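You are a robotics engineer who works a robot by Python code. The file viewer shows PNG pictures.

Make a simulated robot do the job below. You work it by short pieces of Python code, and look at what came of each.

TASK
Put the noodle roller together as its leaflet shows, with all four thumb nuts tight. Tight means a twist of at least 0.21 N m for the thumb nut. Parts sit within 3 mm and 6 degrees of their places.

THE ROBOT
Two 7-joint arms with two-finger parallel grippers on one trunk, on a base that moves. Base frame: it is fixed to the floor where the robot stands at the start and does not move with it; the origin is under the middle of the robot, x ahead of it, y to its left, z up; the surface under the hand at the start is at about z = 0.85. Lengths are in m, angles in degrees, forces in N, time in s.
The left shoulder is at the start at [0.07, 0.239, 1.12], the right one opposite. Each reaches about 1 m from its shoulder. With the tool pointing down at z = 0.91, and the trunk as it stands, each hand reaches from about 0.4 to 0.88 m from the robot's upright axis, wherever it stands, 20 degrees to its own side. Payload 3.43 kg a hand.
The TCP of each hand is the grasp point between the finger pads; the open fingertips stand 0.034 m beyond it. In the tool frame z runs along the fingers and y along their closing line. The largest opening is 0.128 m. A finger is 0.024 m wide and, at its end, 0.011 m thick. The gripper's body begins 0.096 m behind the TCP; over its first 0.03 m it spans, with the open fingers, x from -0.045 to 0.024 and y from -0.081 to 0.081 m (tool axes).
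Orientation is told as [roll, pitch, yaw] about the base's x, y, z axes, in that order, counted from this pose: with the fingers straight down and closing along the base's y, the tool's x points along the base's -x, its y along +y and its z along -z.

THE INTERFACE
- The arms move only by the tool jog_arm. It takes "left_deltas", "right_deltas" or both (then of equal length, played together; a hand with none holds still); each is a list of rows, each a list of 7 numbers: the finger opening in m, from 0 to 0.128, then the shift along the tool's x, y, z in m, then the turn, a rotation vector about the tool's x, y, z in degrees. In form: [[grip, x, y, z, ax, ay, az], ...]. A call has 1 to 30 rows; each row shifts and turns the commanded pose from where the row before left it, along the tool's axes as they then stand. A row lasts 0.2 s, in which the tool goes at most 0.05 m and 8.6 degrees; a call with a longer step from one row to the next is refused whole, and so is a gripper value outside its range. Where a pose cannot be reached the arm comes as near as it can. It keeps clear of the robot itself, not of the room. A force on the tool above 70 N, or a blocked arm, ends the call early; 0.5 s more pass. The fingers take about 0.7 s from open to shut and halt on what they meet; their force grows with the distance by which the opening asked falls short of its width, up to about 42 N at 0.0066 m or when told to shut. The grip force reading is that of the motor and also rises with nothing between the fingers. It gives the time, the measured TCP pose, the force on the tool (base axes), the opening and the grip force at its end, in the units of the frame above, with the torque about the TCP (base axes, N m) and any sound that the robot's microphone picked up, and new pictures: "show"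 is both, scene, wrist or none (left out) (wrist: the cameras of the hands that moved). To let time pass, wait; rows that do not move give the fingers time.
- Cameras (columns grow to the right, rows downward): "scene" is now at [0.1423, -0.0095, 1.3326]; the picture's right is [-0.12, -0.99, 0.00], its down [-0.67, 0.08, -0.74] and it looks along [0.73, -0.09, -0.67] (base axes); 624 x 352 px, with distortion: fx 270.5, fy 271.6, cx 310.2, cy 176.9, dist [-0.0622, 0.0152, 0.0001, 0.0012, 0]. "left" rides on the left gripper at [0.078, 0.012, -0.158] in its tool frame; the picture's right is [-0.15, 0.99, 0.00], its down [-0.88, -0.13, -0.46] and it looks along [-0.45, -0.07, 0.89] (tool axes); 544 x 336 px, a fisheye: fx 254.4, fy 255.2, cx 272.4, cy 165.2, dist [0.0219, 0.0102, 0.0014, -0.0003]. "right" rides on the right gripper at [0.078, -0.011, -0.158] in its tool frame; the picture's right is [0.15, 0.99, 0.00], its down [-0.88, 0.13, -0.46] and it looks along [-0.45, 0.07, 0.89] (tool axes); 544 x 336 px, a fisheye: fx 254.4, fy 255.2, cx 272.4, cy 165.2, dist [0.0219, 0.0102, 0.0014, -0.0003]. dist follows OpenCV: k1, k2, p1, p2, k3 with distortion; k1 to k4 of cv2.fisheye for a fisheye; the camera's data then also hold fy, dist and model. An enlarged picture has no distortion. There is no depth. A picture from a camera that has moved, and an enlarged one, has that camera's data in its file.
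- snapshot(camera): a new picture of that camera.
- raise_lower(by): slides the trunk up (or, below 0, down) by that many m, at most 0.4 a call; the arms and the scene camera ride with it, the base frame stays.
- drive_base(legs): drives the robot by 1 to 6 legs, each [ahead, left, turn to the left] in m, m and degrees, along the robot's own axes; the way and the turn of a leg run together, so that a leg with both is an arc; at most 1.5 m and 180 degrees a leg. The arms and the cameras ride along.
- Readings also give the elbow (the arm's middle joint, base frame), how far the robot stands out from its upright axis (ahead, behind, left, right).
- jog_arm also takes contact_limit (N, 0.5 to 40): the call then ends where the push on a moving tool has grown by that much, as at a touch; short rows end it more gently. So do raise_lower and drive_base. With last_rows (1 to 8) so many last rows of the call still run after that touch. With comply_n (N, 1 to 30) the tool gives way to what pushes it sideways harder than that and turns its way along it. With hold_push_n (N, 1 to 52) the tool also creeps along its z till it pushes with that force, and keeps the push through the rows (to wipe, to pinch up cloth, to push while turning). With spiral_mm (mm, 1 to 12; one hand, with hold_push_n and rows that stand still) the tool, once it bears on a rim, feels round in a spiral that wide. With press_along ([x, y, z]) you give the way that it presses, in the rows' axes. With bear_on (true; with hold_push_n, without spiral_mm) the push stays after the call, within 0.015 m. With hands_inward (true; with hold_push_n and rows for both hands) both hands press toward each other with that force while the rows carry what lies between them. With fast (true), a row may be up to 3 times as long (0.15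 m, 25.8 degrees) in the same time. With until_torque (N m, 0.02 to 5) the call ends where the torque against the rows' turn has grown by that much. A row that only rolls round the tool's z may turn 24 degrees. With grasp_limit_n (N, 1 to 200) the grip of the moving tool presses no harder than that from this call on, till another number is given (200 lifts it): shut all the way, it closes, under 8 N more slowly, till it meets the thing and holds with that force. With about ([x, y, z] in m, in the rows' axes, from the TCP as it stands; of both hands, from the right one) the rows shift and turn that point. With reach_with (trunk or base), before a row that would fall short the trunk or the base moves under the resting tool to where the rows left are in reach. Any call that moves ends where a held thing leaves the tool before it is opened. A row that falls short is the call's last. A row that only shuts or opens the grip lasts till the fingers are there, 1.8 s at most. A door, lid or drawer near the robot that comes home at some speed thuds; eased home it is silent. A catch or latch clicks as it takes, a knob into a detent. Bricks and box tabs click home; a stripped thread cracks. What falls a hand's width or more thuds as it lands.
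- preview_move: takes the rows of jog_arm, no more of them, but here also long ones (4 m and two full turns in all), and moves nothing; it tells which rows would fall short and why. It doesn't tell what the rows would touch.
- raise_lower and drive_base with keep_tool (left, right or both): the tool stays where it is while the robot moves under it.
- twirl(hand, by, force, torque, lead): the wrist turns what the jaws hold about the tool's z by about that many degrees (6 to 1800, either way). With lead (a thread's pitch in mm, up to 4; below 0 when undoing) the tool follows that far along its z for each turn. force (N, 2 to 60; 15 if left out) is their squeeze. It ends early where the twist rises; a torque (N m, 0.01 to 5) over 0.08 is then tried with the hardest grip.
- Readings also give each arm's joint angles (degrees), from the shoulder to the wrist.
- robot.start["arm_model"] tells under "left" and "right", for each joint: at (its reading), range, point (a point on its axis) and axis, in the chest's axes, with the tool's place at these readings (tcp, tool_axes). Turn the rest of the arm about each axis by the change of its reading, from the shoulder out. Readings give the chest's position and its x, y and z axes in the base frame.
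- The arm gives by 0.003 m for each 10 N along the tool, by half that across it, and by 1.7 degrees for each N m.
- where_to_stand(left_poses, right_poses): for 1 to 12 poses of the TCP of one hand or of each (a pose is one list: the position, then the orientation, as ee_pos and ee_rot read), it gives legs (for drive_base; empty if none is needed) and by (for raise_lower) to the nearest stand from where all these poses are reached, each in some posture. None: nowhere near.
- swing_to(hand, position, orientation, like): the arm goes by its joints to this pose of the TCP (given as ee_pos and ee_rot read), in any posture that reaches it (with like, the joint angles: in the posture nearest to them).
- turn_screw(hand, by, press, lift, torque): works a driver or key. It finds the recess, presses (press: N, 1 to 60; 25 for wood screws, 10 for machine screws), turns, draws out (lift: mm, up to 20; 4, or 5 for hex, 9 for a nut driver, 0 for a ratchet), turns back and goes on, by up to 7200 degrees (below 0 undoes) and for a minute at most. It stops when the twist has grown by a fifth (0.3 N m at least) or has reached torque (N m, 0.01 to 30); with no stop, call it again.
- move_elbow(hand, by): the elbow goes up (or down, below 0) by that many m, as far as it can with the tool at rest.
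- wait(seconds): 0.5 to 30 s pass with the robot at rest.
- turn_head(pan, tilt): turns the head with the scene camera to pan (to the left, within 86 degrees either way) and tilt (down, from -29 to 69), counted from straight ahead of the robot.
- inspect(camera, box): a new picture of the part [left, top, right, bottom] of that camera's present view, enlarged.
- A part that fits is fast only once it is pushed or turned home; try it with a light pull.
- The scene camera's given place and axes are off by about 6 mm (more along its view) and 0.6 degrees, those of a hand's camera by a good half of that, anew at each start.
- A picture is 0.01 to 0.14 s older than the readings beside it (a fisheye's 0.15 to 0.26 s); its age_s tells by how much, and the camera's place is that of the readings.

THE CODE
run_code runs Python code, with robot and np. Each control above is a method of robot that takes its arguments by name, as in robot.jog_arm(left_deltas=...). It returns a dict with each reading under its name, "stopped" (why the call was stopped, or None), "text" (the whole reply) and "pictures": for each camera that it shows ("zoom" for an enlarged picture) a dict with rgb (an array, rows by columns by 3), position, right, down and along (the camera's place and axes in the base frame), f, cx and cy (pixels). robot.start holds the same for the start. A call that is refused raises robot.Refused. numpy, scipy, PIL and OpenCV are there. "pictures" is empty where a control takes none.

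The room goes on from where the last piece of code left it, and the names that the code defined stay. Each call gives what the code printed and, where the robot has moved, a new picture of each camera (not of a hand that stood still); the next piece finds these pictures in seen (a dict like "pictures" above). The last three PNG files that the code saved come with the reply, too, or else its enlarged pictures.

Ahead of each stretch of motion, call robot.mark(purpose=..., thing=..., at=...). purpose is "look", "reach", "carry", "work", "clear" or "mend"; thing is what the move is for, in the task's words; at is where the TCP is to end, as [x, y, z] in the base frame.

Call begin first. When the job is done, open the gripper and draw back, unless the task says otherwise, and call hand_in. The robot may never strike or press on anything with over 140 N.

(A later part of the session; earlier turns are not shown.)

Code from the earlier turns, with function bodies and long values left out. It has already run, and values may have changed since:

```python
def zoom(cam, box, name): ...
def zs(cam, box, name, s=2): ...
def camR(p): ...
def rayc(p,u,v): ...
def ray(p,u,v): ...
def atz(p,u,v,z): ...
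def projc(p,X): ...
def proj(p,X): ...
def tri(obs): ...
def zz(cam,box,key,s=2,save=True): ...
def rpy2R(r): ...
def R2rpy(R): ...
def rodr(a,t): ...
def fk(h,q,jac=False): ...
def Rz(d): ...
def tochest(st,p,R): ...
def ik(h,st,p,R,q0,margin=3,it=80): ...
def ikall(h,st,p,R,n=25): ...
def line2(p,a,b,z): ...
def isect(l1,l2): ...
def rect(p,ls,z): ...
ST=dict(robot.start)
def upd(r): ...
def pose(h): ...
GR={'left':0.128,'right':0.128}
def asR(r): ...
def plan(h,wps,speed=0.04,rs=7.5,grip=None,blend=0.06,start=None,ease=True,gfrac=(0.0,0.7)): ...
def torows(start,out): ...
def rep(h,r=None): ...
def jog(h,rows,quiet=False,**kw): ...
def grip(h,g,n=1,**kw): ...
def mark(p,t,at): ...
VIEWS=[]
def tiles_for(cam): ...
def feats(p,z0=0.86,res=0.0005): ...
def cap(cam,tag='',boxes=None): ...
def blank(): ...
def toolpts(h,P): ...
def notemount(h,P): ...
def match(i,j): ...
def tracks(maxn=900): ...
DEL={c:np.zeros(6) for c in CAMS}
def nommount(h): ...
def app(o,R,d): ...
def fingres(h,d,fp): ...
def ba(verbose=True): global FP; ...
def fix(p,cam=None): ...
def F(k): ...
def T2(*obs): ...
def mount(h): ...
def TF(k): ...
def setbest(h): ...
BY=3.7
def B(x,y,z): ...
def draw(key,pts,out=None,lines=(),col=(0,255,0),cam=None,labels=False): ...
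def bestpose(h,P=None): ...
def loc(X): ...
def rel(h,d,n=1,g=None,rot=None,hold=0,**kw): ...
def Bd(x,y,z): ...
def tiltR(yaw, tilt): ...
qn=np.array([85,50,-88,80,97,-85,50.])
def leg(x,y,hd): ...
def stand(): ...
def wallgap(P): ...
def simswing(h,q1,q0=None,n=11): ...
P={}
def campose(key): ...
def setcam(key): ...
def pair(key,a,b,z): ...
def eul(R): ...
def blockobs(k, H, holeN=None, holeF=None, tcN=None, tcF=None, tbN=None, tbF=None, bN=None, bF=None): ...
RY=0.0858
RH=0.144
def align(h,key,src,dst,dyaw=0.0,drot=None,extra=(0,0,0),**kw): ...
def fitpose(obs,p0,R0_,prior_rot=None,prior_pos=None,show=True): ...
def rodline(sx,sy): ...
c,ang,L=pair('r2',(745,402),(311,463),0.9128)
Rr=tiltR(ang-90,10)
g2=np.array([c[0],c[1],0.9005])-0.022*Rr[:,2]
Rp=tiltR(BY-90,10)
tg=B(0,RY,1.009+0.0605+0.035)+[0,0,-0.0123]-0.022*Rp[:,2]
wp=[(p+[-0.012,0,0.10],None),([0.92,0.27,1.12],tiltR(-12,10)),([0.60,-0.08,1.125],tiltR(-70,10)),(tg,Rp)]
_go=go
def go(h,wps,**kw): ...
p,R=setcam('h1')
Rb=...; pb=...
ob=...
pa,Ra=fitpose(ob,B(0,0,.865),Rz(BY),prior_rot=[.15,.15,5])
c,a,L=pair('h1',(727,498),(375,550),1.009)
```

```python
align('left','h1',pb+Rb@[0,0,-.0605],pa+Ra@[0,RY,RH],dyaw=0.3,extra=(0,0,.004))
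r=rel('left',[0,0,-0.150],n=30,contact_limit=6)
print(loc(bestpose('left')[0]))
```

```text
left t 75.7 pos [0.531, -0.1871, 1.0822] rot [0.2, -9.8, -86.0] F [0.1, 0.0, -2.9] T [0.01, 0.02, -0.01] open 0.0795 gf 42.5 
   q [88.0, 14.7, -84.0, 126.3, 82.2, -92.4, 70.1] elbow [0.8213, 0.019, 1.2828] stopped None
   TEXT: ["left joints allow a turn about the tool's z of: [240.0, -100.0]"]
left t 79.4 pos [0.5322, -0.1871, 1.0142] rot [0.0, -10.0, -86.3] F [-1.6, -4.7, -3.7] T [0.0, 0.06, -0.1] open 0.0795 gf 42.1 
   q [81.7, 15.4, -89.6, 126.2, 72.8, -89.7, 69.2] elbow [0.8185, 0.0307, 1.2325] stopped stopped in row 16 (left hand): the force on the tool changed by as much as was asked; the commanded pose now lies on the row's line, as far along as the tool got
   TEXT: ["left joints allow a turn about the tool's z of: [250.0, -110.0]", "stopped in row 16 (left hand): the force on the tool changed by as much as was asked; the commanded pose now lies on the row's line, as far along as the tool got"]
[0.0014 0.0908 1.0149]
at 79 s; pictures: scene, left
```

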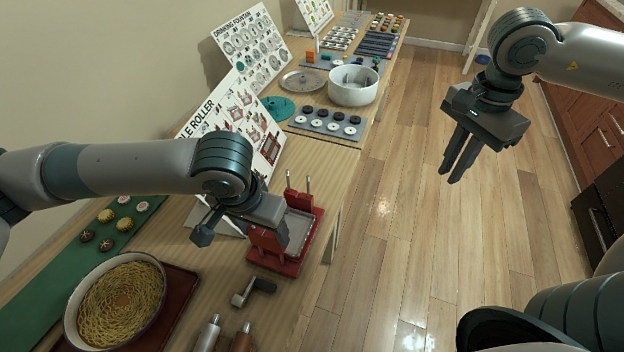

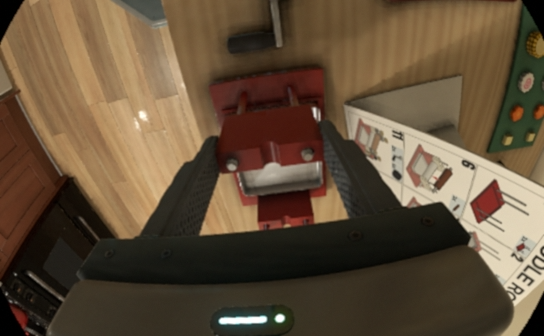

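```python
p,R=pose('left')
rows=[[GR['left']]+list(R.T@np.array([-0.0003,-0.0009,-0.002]))+[0,0,0]]+[[GR['left']]+list(R.T@np.array([-0.00002,-0.00004,-0.005]))+[0,0,0]]*16
r=jog('left',[[float(x) for x in w] for w in rows],contact_limit=9)
print(loc(bestpose('left')[0]))
```

```text
left t 83.2 pos [0.5322, -0.1887, 0.9348] rot [0.1, -10.0, -86.2] F [-1.0, 0.6, 2.9] T [0.01, 0.19, 0.03] open 0.0795 gf 42.2 
   q [74.5, 15.8, -95.4, 122.8, 62.9, -86.2, 67.1] elbow [0.8134, 0.0366, 1.1777] stopped None
   TEXT: ["left joints allow a turn about the tool's z of: [270.0, -120.0]"]
[0.0021 0.09   0.9357]
at 83 s; pictures: scene, left
```

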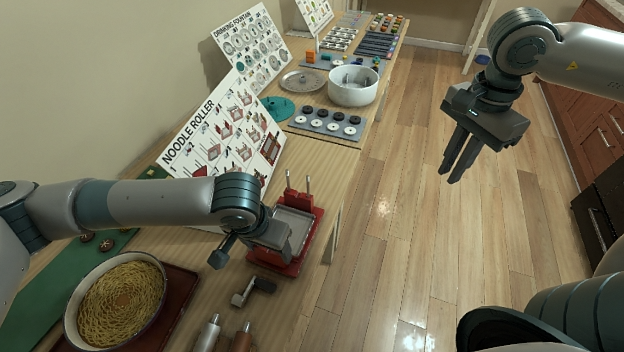

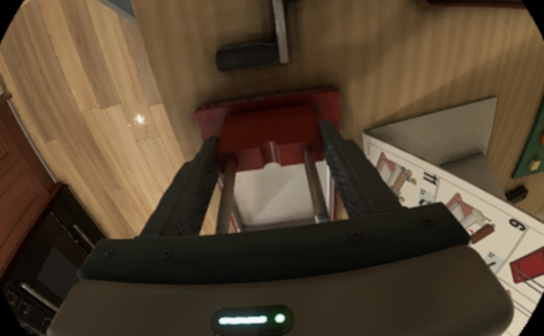

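```python
sc=fix(seen['scene'],'scene')
print('cabinet foot',atz(sc,548,140,0),atz(sc,600,240,0),atz(sc,520,82,0))
rl={}
for n,obs in dict(brL=[('sC',128,508),('rB',930,466)],brS=[('sC',854,305),('rB',370,501)],stL=[('sC',84,330),('rB',928,631)],stS=[('sC',785,149),('rB',380,664)],c1a=[('sD',737,530),('a',820,934),('b',934,685)],c1b=[('sD',770,387),('a',790,1017),('b',978,811)],c2a=[('sD',330,181),('lA',515,313)],c2b=[('sD',474,84),('lA',423,483)]).items():
    P[n],e=T2(*obs); print(n,P[n],e)
for st in [(0.0,0.06,-40,1.289),(0.02,0.05,-35,1.289)]:
  print(st)
  for n,p,R in [('steel',[.553,.06,.90],rpy2R([0,0,-77.7])),('brown',[.485,.04,.90],rpy2R([0,0,-77.7])),('brown up',[.485,.04,1.07],rpy2R([0,0,-77.7])),('c1',[.515,.289,.90],rpy2R([0,0,-82])),('c1 up',[.515,.289,1.07],rpy2R([0,0,-82])),('c2',[.689,.468,.90],rpy2R([0,0,-119])),('k1',[.796,.465,.89],rpy2R([0,0,21])),('R hi',B(0,-.086,1.12),rpy2R([0,0,-86.3])),('R lo',B(0,-.086,.97),rpy2R([0,0,-86.3])),('mid',B(0,0,.945),rpy2R([0,0,-86.3]))]:
    q,e,W=ik('left',st,p,R,qn); print('  ',n,round(e*1e3,1),q.round(0),W[3].round(2),round(np.linalg.norm(W[5]-W[1]),3))
```

```text
cabinet foot [-0.8267 -2.4263  0.    ] [-1.0128 -1.4476  0.    ] [-0.67   -3.4519  0.    ]
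brL [0.4583 0.1677 0.8769] [0.1, 0.1]
brS [ 0.5047 -0.0454  0.8764] [0.3, 0.3]
stL [0.5255 0.1924 0.8769] [0.1, 0.1]
stS [ 0.5747 -0.0301  0.8763] [0.2, 0.2]
c1a [0.4896 0.2877 0.8876] [0.8, 1.0, 0.4]
c1b [0.5454 0.2955 0.8876] [0.3, 0.3, 0.1]
c2a [0.6645 0.4823 0.8873] [0.0, 0.0]
c2b [0.7134 0.4546 0.8873] [0.0, 0.0]
(0.0, 0.06, -40, 1.289)
   steel 0.1 [ 73.  68. -98. 127.  70. -75.  24.] [0.59 0.38 1.23] 0.407
   brown 0.0 [  72.   63. -100.  136.   66.  -78.   38.] [0.6  0.35 1.22] 0.359
   brown up 3.3 [ 93.  66. -91. 141.  93. -90.  38.] [0.6  0.36 1.3 ] 0.328
   c1 0.0 [  67.  103. -104.  136.   66.  -61.   -4.] [0.43 0.57 1.31] 0.359
   c1 up 3.4 [ 92. 111. -88. 141.  93. -93. -12.] [0.37 0.59 1.29] 0.328
   c2 0.0 [  71.  105. -103.   94.   93.  -59.  -92.] [0.42 0.57 1.31] 0.575
   k1 0.1 [ 69.  91. -99.  69. 102. -62.  36.] [0.5  0.51 1.28] 0.669
   R hi 0.0 [ 95.  12. -88.  71.  94. -94.  13.] [ 0.57 -0.03  1.33] 0.662
   R lo 0.0 [ 84.  12. -93.  71.  86. -84.  13.] [ 0.56 -0.03  1.24] 0.664
   mid 0.0 [ 82.  23. -95.  89.  83. -82.  21.] [0.6  0.05 1.23] 0.593
(0.02, 0.05, -35, 1.289)
   steel 0.0 [ 74.  63. -99. 128.  70. -77.  25.] [0.6  0.38 1.22] 0.403
   brown 0.0 [  73.   57. -101.  136.   65.  -80.   39.] [0.61 0.35 1.21] 0.356
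   brown up 5.1 [ 95.  59. -93. 141.  94. -89.  39.] [0.62 0.35 1.31] 0.328
   c1 0.1 [  67.   98. -103.  137.   65.  -64.   -2.] [0.43 0.58 1.29] 0.351
   c1 up 10.2 [ 98. 105. -93. 141.  94. -95. -11.] [0.39 0.6  1.28] 0.328
   c2 0.0 [  70.  101. -100.   96.   91.  -61.  -90.] [0.42 0.58 1.3 ] 0.566
   k1 0.1 [ 70.  87. -97.  72.  98. -64.  39.] [0.5  0.53 1.27] 0.66
   R hi 0.1 [ 95.   6. -88.  71.  94. -94.  14.] [ 0.57 -0.03  1.33] 0.664
   R lo 0.0 [ 84.   6. -94.  70.  86. -84.  13.] [ 0.57 -0.03  1.24] 0.666
   mid 0.0 [ 82.  17. -95.  89.  83. -82.  21.] [0.61 0.05 1.23] 0.595
at 83 s; pictures: none, as the robot has not moved
```

```python
def prestand(st,p,R):
    s=stand(); pc,Rc=tochest((st[0],st[1],st[2],s[3]),p,R); Q=Rz(s[2]); return Q@pc+[s[0],s[1],s[3]],Q@Rc
SC=(-0.022,0.062,-40)
mark('clear','red block',B(0,RY,1.09))
grip('left',0.098,quiet=True)
setbest('left'); p,R=pose('left')
pp,RR=prestand(SC,[0.553,0.058,1.04],rpy2R([0,0,-77.6]))
mark('reach','steel roller',[0.553,0.058,0.90])
go('left',[(p+[0,0.004,0.165],None),([0.70,-0.06,1.085],[0,0,-84]),(pp,RR)],speed=0.045,blend=0.04,grip=0.06,gfrac=(0.5,0.95))
r=upd(robot.drive_base(legs=[leg(*SC)])); rep('left',r); print(stand())
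upd(robot.turn_head(pan=20,tilt=45))
zz('left',[190,0,390,200],'ro1'); 
```

```text
left t 88.5 pos [0.8217, 0.0927, 1.0381] rot [0.0, -0.1, -82.3] F [0.2, -0.2, 0.2] T [-0.01, -0.02, -0.01] open 0.0602 gf 0.1 
   q [78.9, 72.0, -80.9, 130.1, 86.3, -90.9, 20.6] elbow [0.8623, 0.4291, 1.2719] stopped None
   TEXT: ["left joints allow a turn about the tool's z of: [190.0, -150.0]"]
left t 91.2 pos [0.5492, 0.0551, 1.0376] rot [0.0, -0.1, -78.0] F [-0.1, -1.0, -0.6] T [-0.02, 0.0, 0.01] open 0.0602 gf 0.0 
   q [78.9, 72.0, -80.9, 130.1, 86.3, -90.9, 20.6] elbow [0.5623, 0.3972, 1.2715] stopped None
(-0.0267, 0.0651, -40.8, 1.297)
at 93 s; pictures: scene, right, left, ro1.png
```

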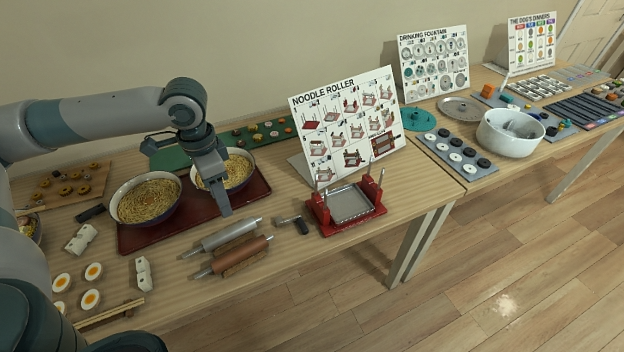

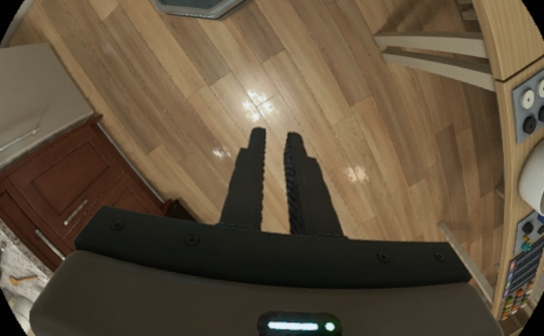

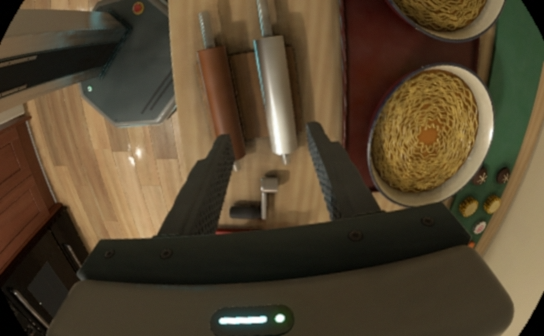

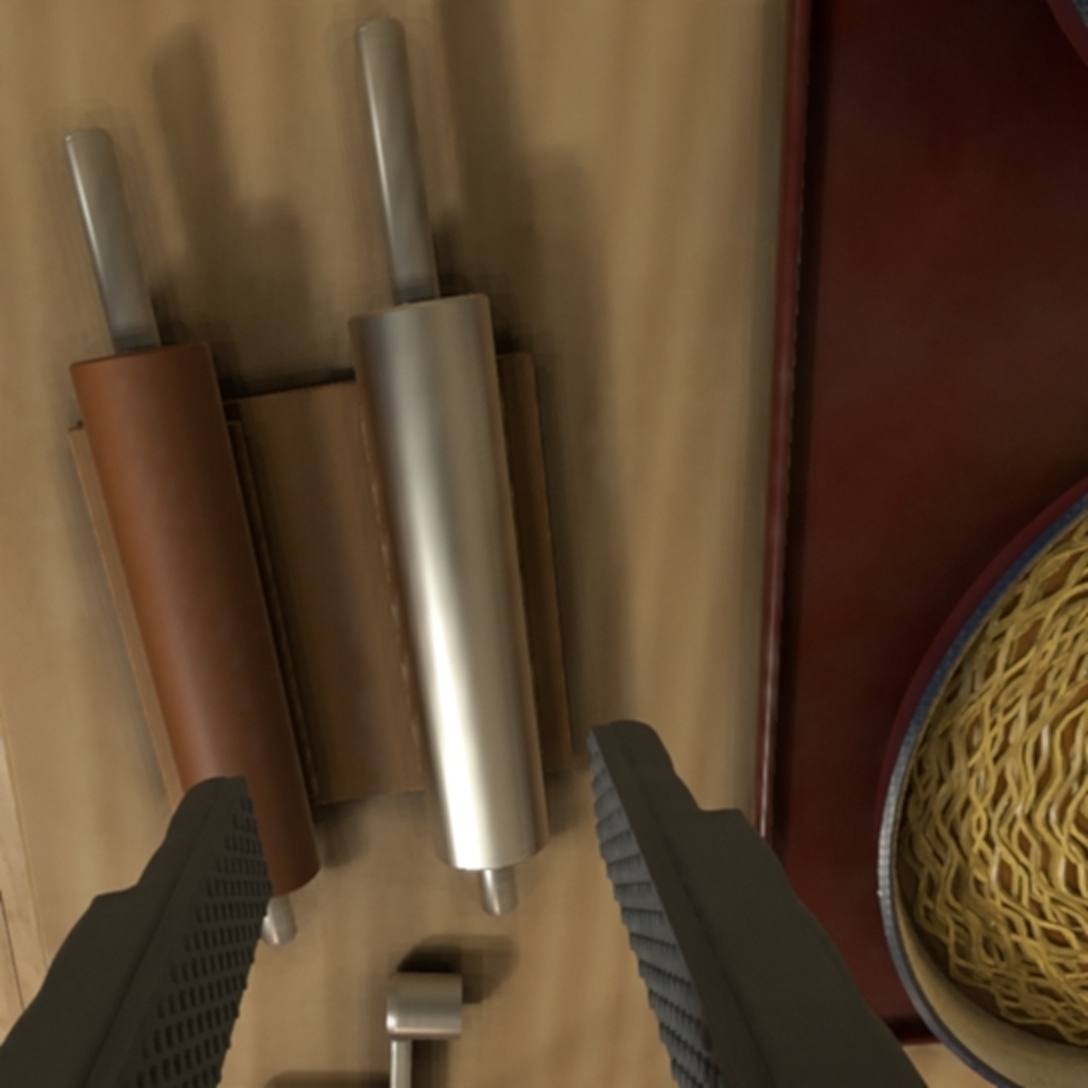

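```python
notemount('left',seen['left'])
cap('left','ro',boxes=[[370,60,480,170],[400,120,510,230],[400,0,520,100],[215,160,300,235]])
X=ba(verbose=False); print(DEL['left'][:3]*1e3,np.degrees(DEL['left'][3:]),VIEWS[-1]['E'])
f=F('ro1'); zr=.8765
def mid(f,a,b,z):
    A=atz(f,*a,z);Bq=atz(f,*b,z); return (A+Bq)/2,np.linalg.norm(A-Bq)
m1,d1=mid(f,(349,319),(489,297),zr); m2,d2=mid(f,(441,857),(549,840),zr)
e1,s1=mid(f,(359,30),(404,24),zr); e2,s2=mid(f,(483,903),(517,899),zr)
print(m1,d1,m2,d2,np.linalg.norm(m1-m2),e1,s1,e2,s2,np.linalg.norm(e1-m1),np.linalg.norm(e2-m2))
d=m1-m2; print(np.degrees(np.arctan2(d[1],d[0])),(m1+m2)/2)
b1,db=mid(f,(70,366),(208,343),zr); be,sb=mid(f,(66,138),(108,131),zr); bs,_=mid(f,(264,937),(296,932),zr)
print('brown',b1,db,be,sb,bs,np.linalg.norm(b1-be),np.linalg.norm(bs-be))
zz('scene',[295,160,399,245],'s2'); zz('left',[220,160,290,230],'cr1')
```

```text
view 14 left ro 5488
[1.3144 0.8394 0.7716] [-0.2405  0.3432 -0.0242] [-0.0001  0.0005 -0.0002 -0.0005 -0.0004  0.0006]
[0.541  0.1382 0.8765] 0.03520778746447278 [ 0.573  -0.007   0.8765] 0.033745707083800404 0.14876780994278885 [0.5293 0.1935 0.8765] 0.010249265186985736 [ 0.5763 -0.025   0.8765] 0.010822327793102788 0.05645583041456163 0.01828090111905824
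102.43460312996407 [0.557  0.0656 0.8765]
brown [0.4709 0.1233 0.8765] 0.035853186863829115 [0.4615 0.1688 0.8765] 0.010096463037963794 [ 0.5068 -0.0415  0.8765] 0.04652084742281165 0.21509980962884712
at 93 s; pictures: s2.png, cr1.png
```

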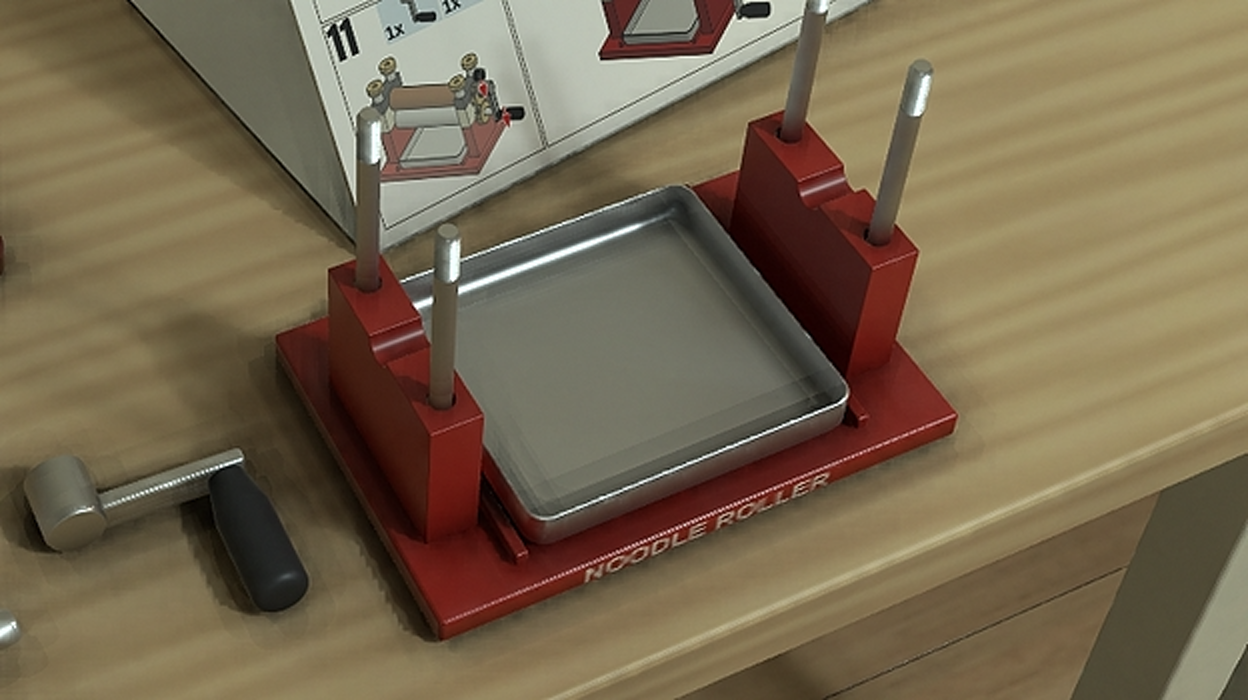

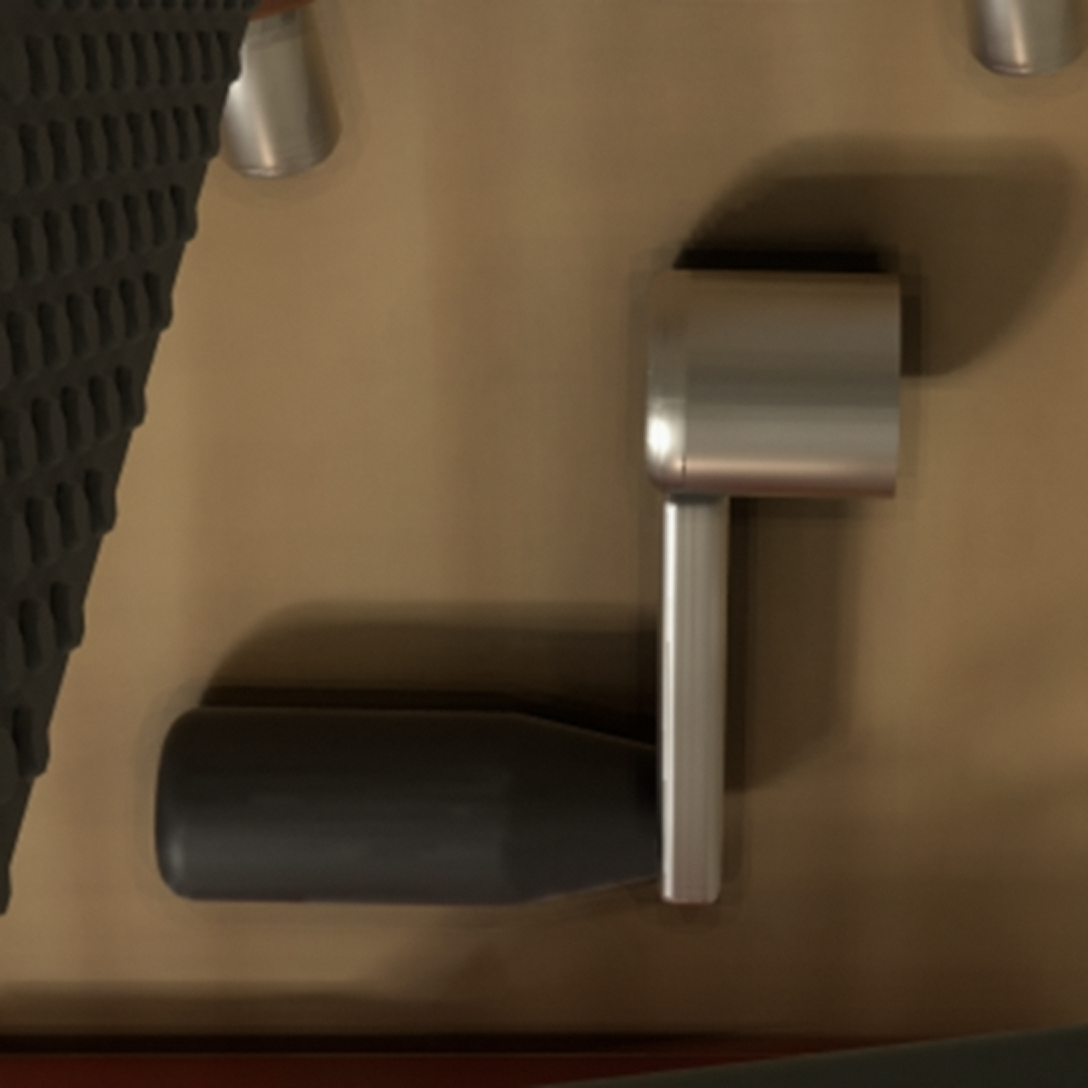

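```python
setcam('ro1')
c=(m1+m2)/2+0.002*(m1-m2)/np.linalg.norm(m1-m2)
go('left',[([c[0],c[1],0.955],[0,0,102.4-180]),([c[0],c[1],0.903],None)],speed=0.035,grip=0.05,blend=0.02)
grip('left',0.02)
zz('left',[200,20,340,160],'h1')
```

```text
left t 94.6 pos [0.5586, 0.0649, 0.9033] rot [0.3, 0.0, -77.4] F [0.5, -0.4, 0.3] T [0.02, 0.0, -0.01] open 0.0501 gf 0.1 
   q [65.3, 71.0, -86.9, 124.5, 71.4, -78.0, 18.6] elbow [0.558, 0.397, 1.2194] stopped None
   TEXT: ["left joints allow a turn about the tool's z of: [190.0, -150.0]"]
left t 95.6 pos [0.5583, 0.0649, 0.9034] rot [0.3, 0.0, -77.4] F [-0.5, 0.7, -0.1] T [-0.04, -0.01, 0.01] open 0.0352 gf 42.2 
   q [65.3, 70.9, -86.9, 124.5, 71.4, -78.0, 18.7] elbow [0.558, 0.397, 1.2194] stopped None
   TEXT: ["left joints allow a turn about the tool's z of: [190.0, -150.0]"]
at 96 s; pictures: scene, left, h1.png
```

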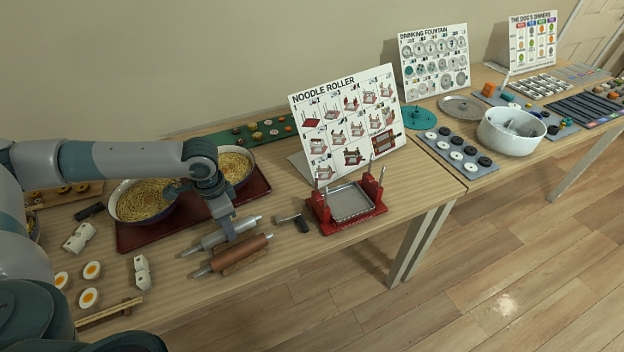

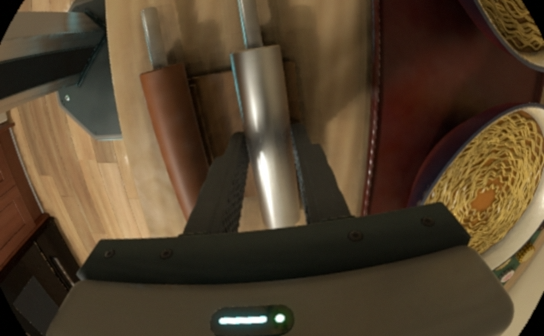

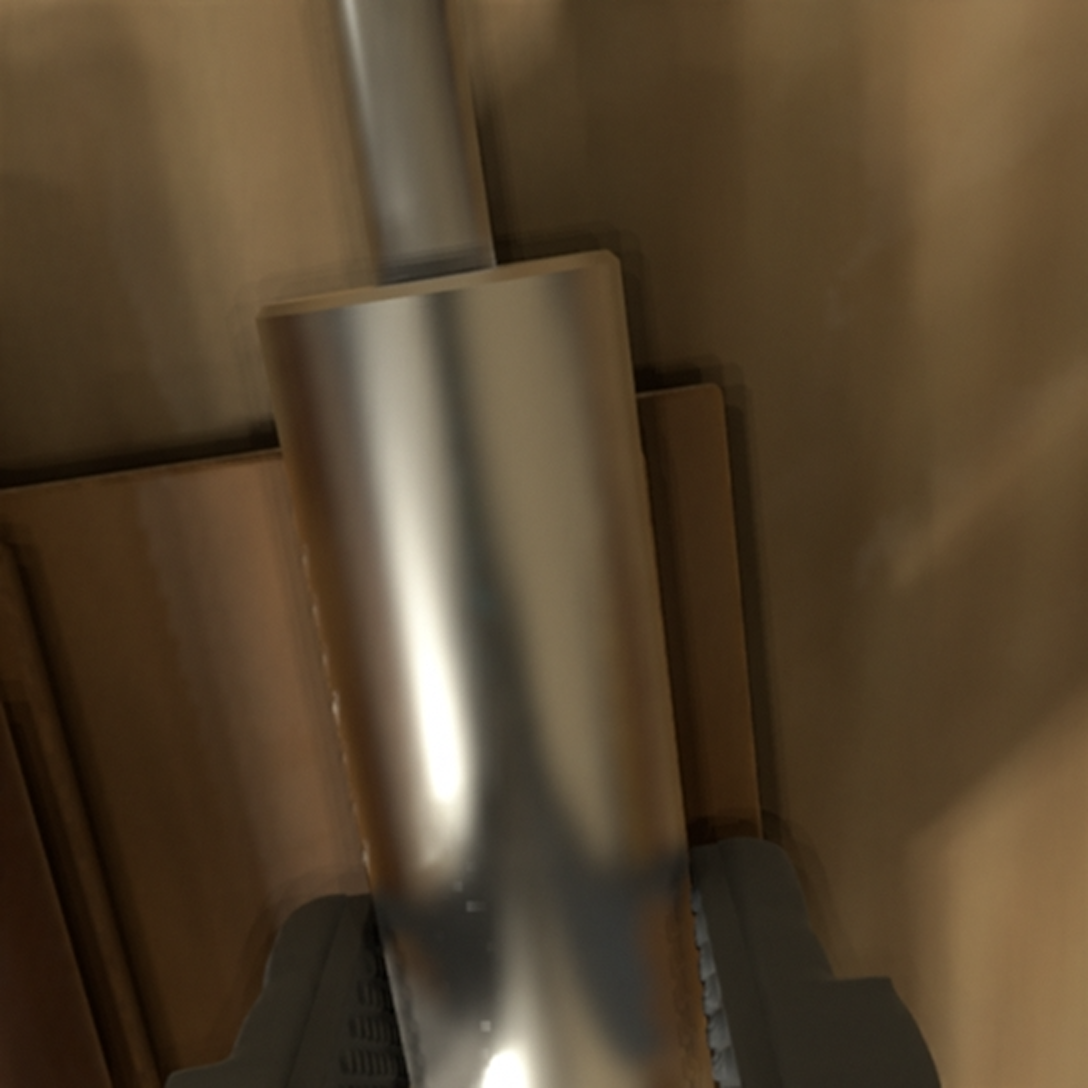

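```python
print('end in tool',atz(TF('h1'),260,305,.026),atz(TF('h1'),615,249,.026),atz(TF('h1'),440,275,.009))
setbest('left'); p,R=pose('left')
mark('carry','steel roller',B(0,-0.002,0.951))
wp=[(p+[0,0,0.085],None),([0.555,-0.03,1.07],[0,0,-140]),([0.545,-0.16,1.085],[0,0,-205]),(B(0,-0.002,1.075),[0,0,BY-270])]
go('left',wp,speed=0.04,rs=8.2,blend=0.04,pv=True)
go('left',wp,speed=0.04,rs=8.2,blend=0.04)
zz('left',[190,0,330,130],'h1')
```

```text
end in tool [ 0.0748 -0.0165  0.026 ] [0.0747 0.018  0.026 ] [0.0751 0.0021 0.009 ]
27 every row is in reach
left t 102.1 pos [0.5359, -0.2809, 1.0738] rot [0.1, 0.0, 93.7] F [0.5, -0.2, -3.6] T [0.02, 0.0, -0.02] open 0.0352 gf 42.1 
   q [86.8, 25.5, -81.9, 90.2, 86.9, -96.5, -161.3] elbow [0.5872, 0.0545, 1.2722] stopped None
   TEXT: ["left joints allow a turn about the tool's z of: [10.0, -330.0]"]
at 102 s; pictures: scene, left, h1.png
```

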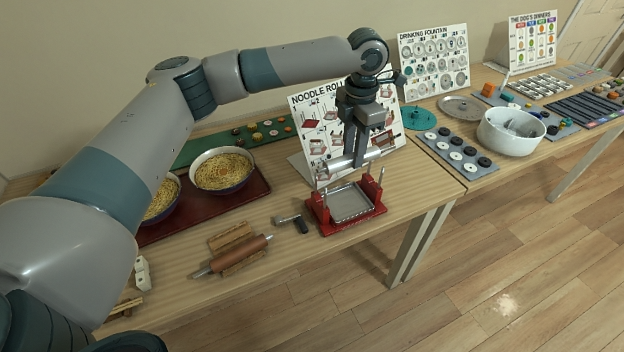

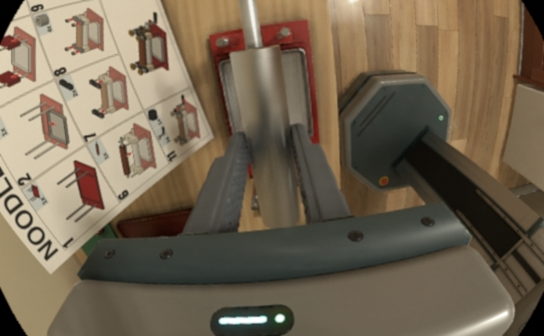

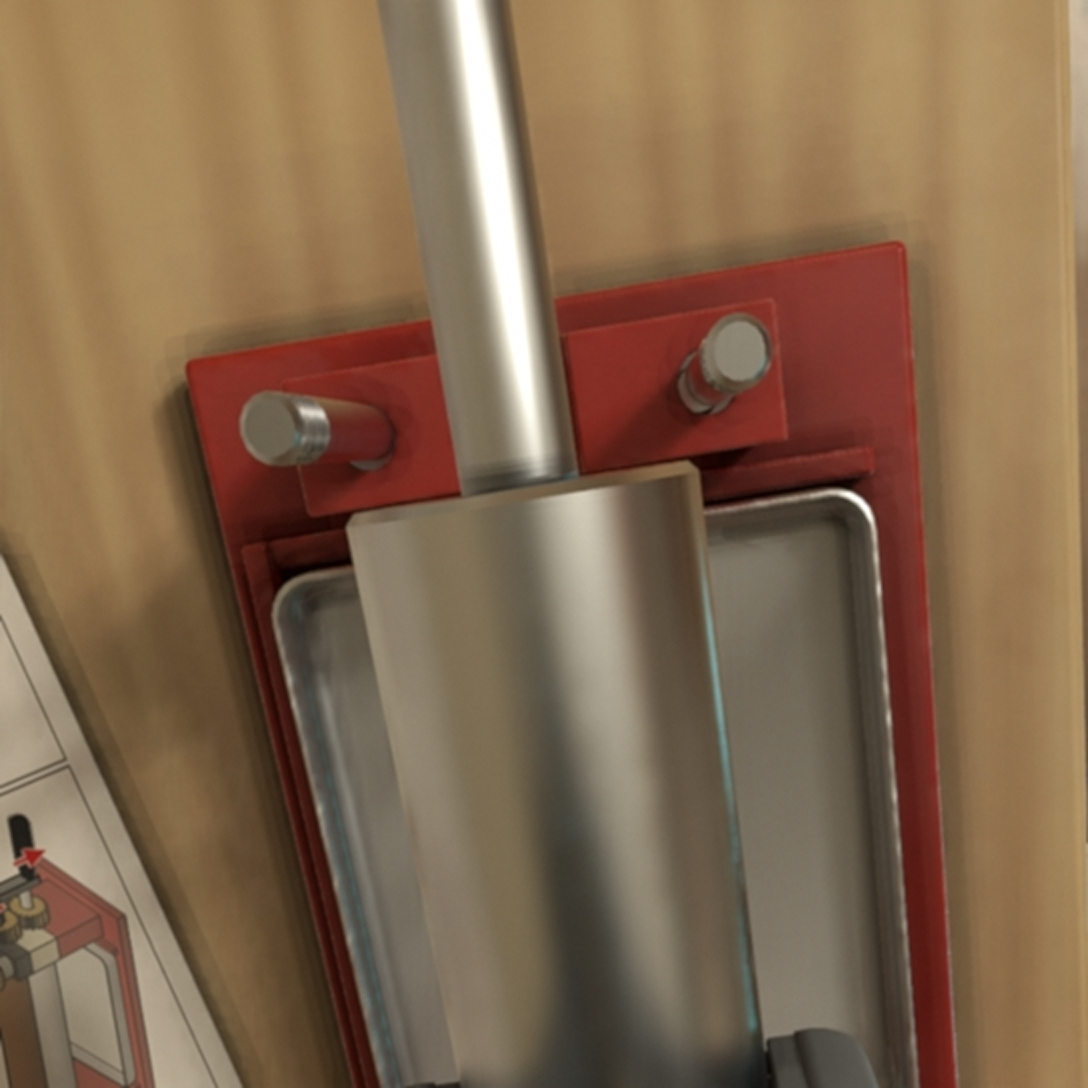

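```python
notemount('left',seen['left'])
cap('left','rev',boxes=[[100,10,210,120],[100,90,210,200],[10,60,120,170],[0,140,110,250]])
X=ba(verbose=False); print(DEL['left'][:3]*1e3,np.degrees(DEL['left'][3:]),VIEWS[-1]['E'])
p,R=setcam('h1'); f=F('h1')
c,a,L=pair('h1',(273,427),(740,348),1.009); print('rods',loc(c),a,L)
print('inner',loc(atz(f,310,516,.9255)),loc(atz(f,787,439,.9255)),'outer',loc(atz(f,283,382,.9255)),loc(atz(f,773,298,.9255)))
za=p[2]-.026
print('barrel end',loc(atz(f,348,517,za)),loc(atz(f,698,460,za)),'shaft',loc(mid(f,(379,0),(509,0),za)[0]),mid(f,(462,495),(579,476),za)[1],'tool',loc(p),R2rpy(R))
blank()
```

```text
view 15 left rev 2722
[1.1305 0.661  0.696 ] [-0.2583  0.3456 -0.0163] [ 0.0004 -0.0001  0.     -0.0002  0.0007  0.0008]
rods [ 0.0002 -0.086   1.009 ] 3.788823653743016 0.05586220201744404
inner [ 0.0412 -0.0753  0.9255] [-0.0387 -0.0751  0.9255] outer [ 0.0409 -0.095   0.9255] [-0.0386 -0.0952  0.9255]
barrel end [ 0.0151 -0.0757  1.0487] [-0.0201 -0.0756  1.0487] shaft [-0.0026 -0.1149  1.0487] 0.011781465500453479 tool [-0.0018 -0.001   1.0747] [-0.0756  0.065  93.6813]
at 102 s; pictures: blank.png
```

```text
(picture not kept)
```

```python
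align('left','h1',[0,0,0],Bd(0.003,0.0013,-0.1007),dyaw=0.0,speed=0.03)
zz('left',[190,0,330,130],'h1'); zz('scene',[295,160,399,245],'s2')
```

```text
left t 103.6 pos [0.5373, -0.2783, 0.9725] rot [0.0, 0.0, 93.7] F [-0.4, 1.1, -4.5] T [0.05, 0.01, 0.0] open 0.0352 gf 41.8 
   q [80.1, 25.8, -86.4, 88.9, 80.9, -88.9, -162.6] elbow [0.5851, 0.0591, 1.2215] stopped None
   TEXT: ["left joints allow a turn about the tool's z of: [10.0, -340.0]"]
at 104 s; pictures: scene, left, h1.png, s2.png
```

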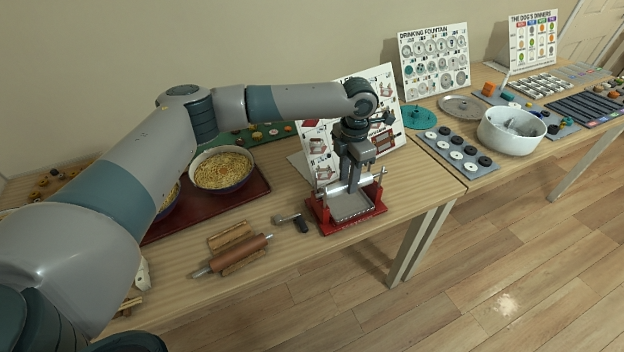

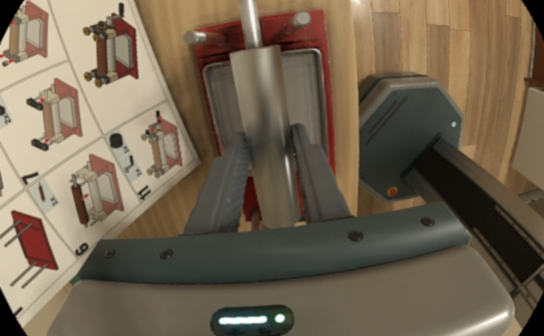

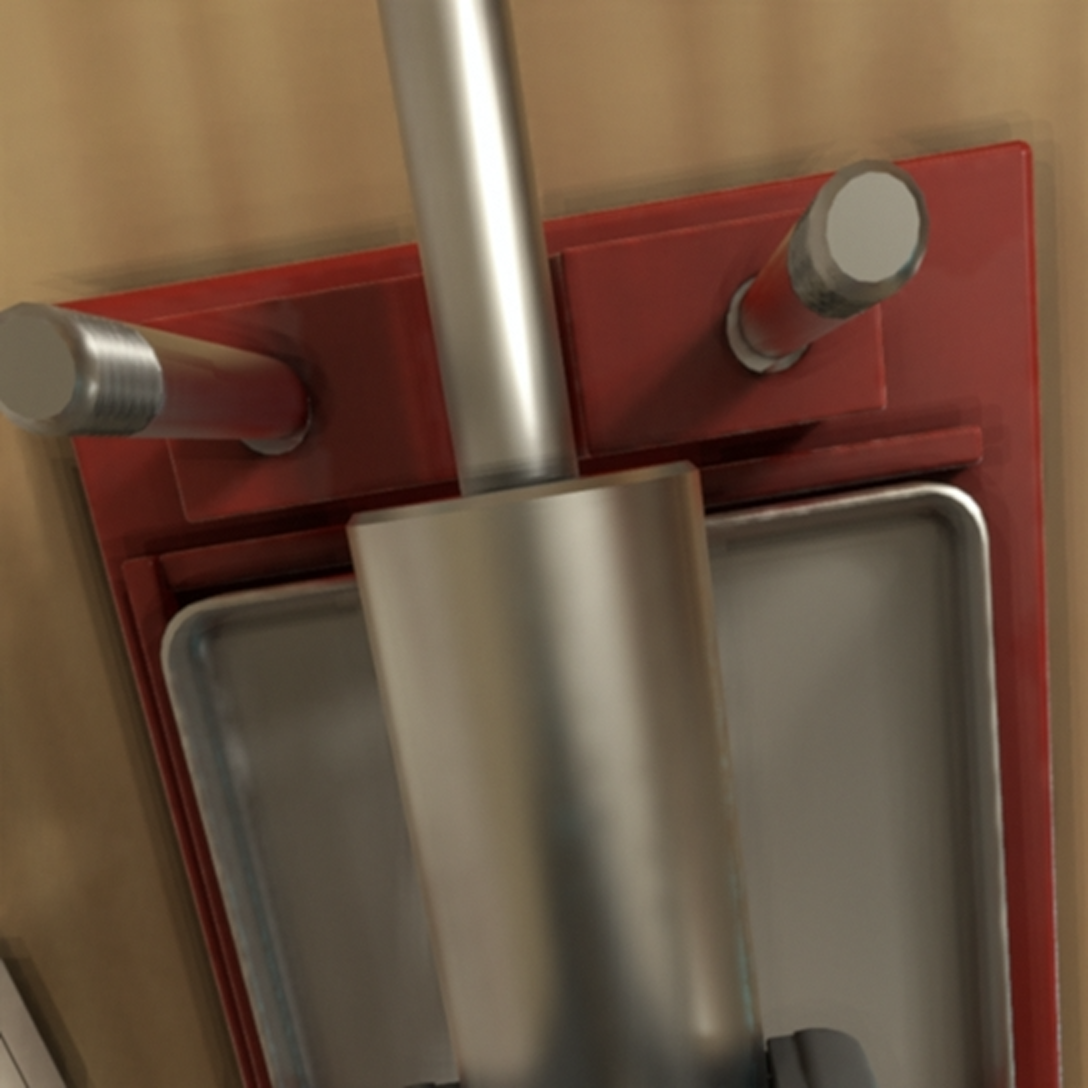

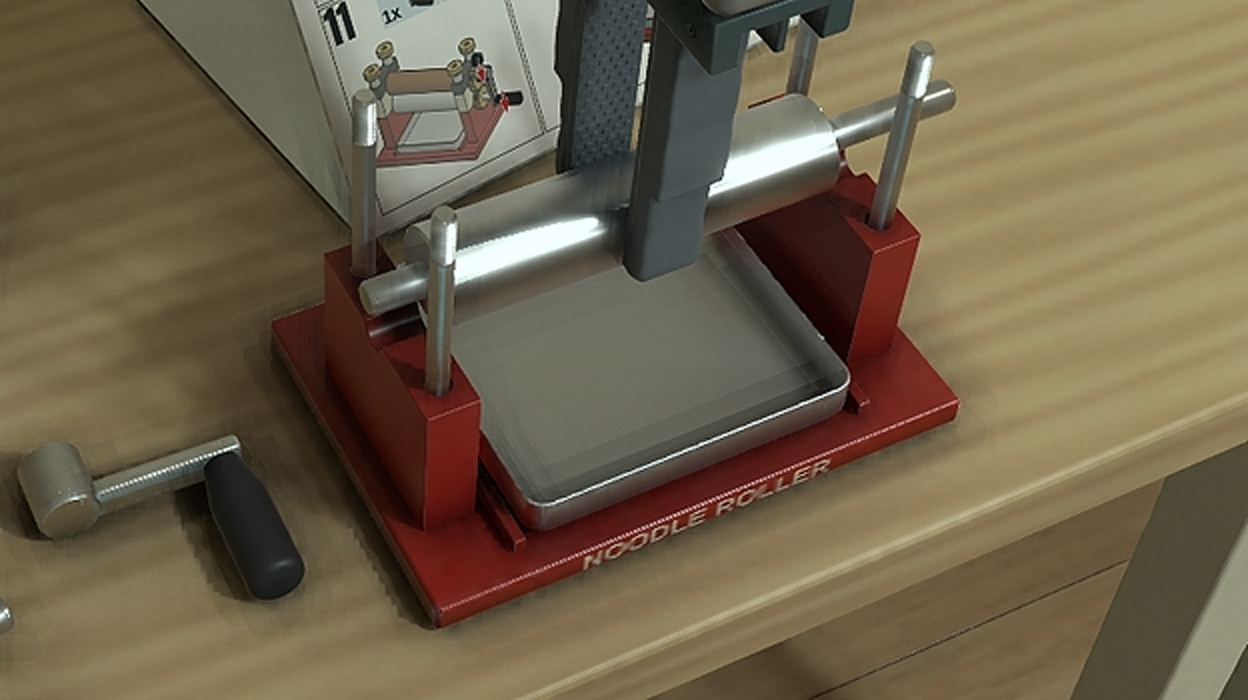

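```python
p,R=setcam('h1'); f=F('h1'); za=p[2]-.026
i1,i2=loc(atz(f,188,521,.9255)),loc(atz(f,886,406,.9255)); e=loc(mid(f,(348,517),(698,460),za)[0]); print(i1,i2,e)
gap=e[1]-(i1[1]+i2[1])/2; dx=(i1[0]+i2[0])/2-e[0]; print(gap,dx)
d0=Bd(np.clip(dx,-.001,.001),np.clip(0.001-gap,-.001,.001),-0.002)
rows=[[GR['left']]+list(R.T@d0)+[0,0,0]]+[[GR['left']]+list(R.T@np.array([0,0,-0.004]))+[0,0,0]]*6
r=jog('left',[[float(x) for x in w] for w in rows],contact_limit=7)
print(loc(bestpose('left')[0]))
```

```text
[ 0.0401 -0.0759  0.9255] [-0.0388 -0.0759  0.9255] [ 0.0007 -0.074   0.9493]
0.001943681795380417 -5.052255080746388e-05
left t 105.7 pos [0.5375, -0.2791, 0.9545] rot [0.0, 0.1, 93.7] F [0.7, -0.4, -2.4] T [-0.04, 0.0, 0.0] open 0.0352 gf 42.3 
   q [78.6, 25.5, -86.8, 88.2, 79.6, -87.6, -163.0] elbow [0.5832, 0.0598, 1.2127] stopped stopped in row 7 (left hand): the force on the tool changed by as much as was asked; the commanded pose now lies on the row's line, as far along as the tool got
   TEXT: ["left joints allow a turn about the tool's z of: [10.0, -340.0]", "stopped in row 7 (left hand): the force on the tool changed by as much as was asked; the commanded pose now lies on the row's line, as far along as the tool got"]
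[ 0.0008 -0.0001  0.9547]
at 106 s; pictures: scene, left
```

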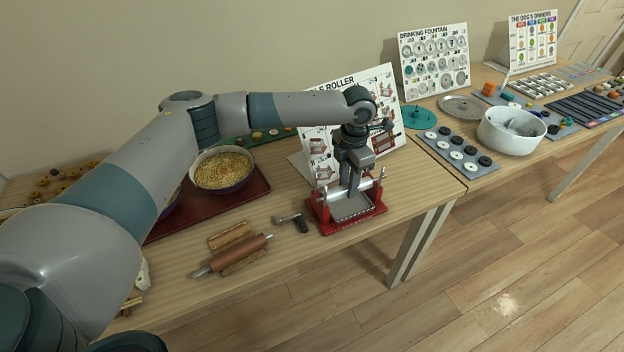

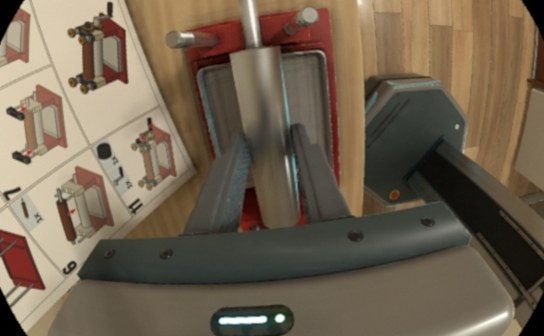

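```python
zz('left',[190,0,330,130],'h1'); zz('scene',[310,178,362,208],'s2'); zz('scene',[350,162,402,192],'s3')
```

```text
at 106 s; pictures: h1.png, s2.png, s3.png
```

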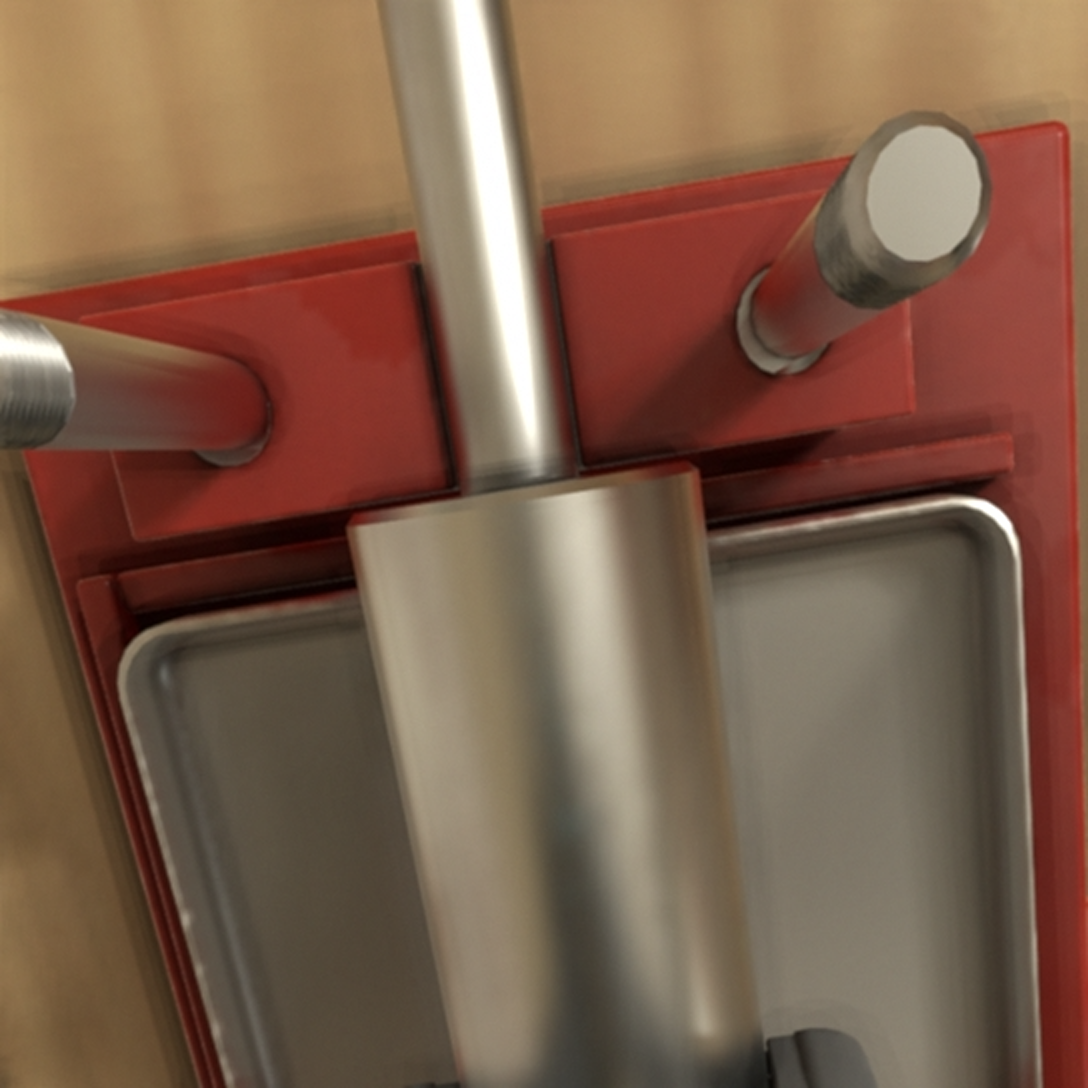

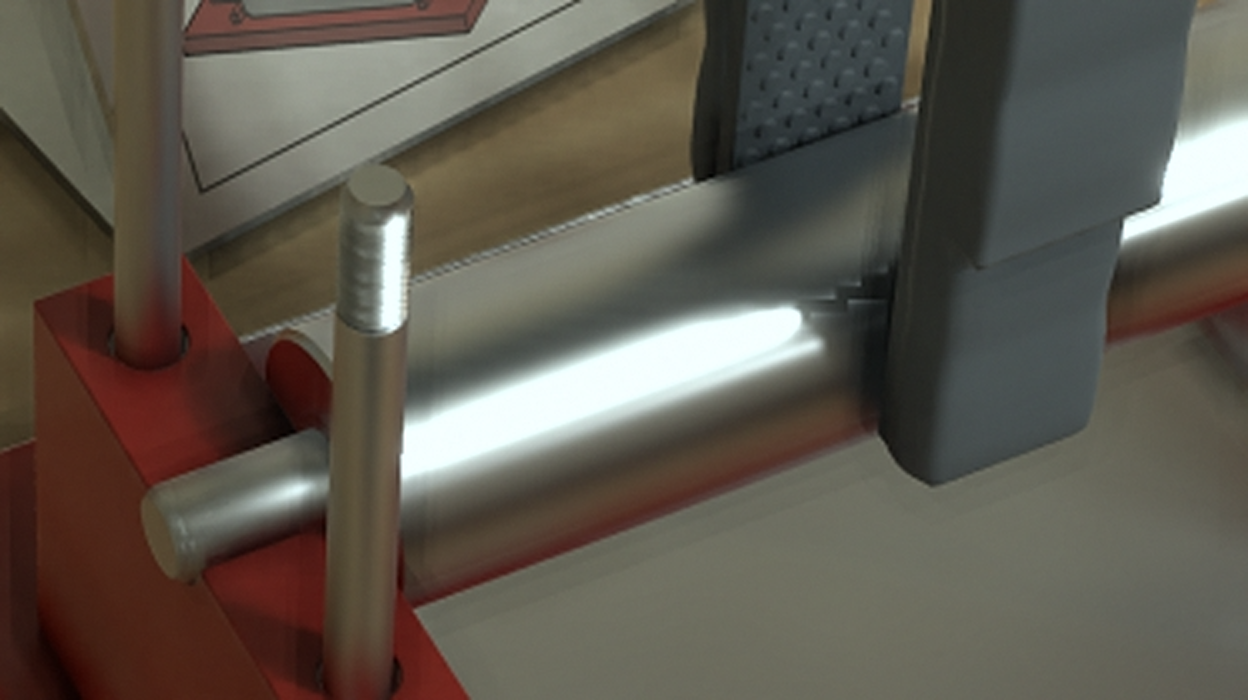

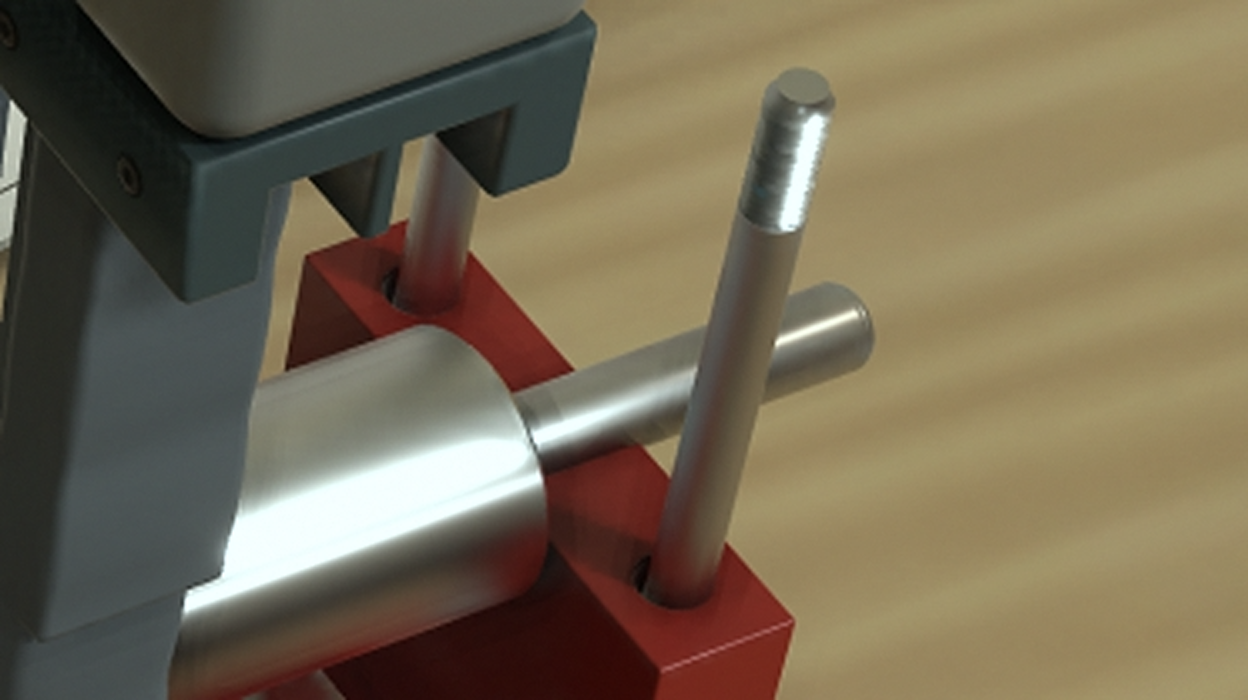

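```python
mark('clear','steel roller',B(0,0,1.07))
grip('left',0.05,quiet=True)
setbest('left'); p,R=pose('left')
mark('reach','cream block',[0.5175,0.2916,0.90])
wp=[(p+[0,0,0.115],None),([0.56,-0.10,1.08],[0,0,-205]),([0.575,0.12,1.04],[0,0,-140]),([0.5175,0.2916,0.985],[0,0,-82])]
go('left',wp,speed=0.045,rs=8.2,blend=0.04,grip=0.095,gfrac=(0.3,0.9))
zz('left',[185,30,345,190],'c1'); zz('scene',[295,160,399,245],'s2')
```

```text
left t 113.1 pos [0.5183, 0.2914, 0.983] rot [-0.2, 0.1, -82.1] F [0.4, -0.8, 0.5] T [0.01, 0.03, 0.01] open 0.095 gf 0.0 
   q [71.6, 108.9, -90.8, 136.5, 80.8, -73.3, -12.5] elbow [0.3783, 0.5798, 1.3236] stopped None
   TEXT: ["left joints allow a turn about the tool's z of: [160.0, -180.0]"]
at 113 s; pictures: scene, left, c1.png, s2.png
```

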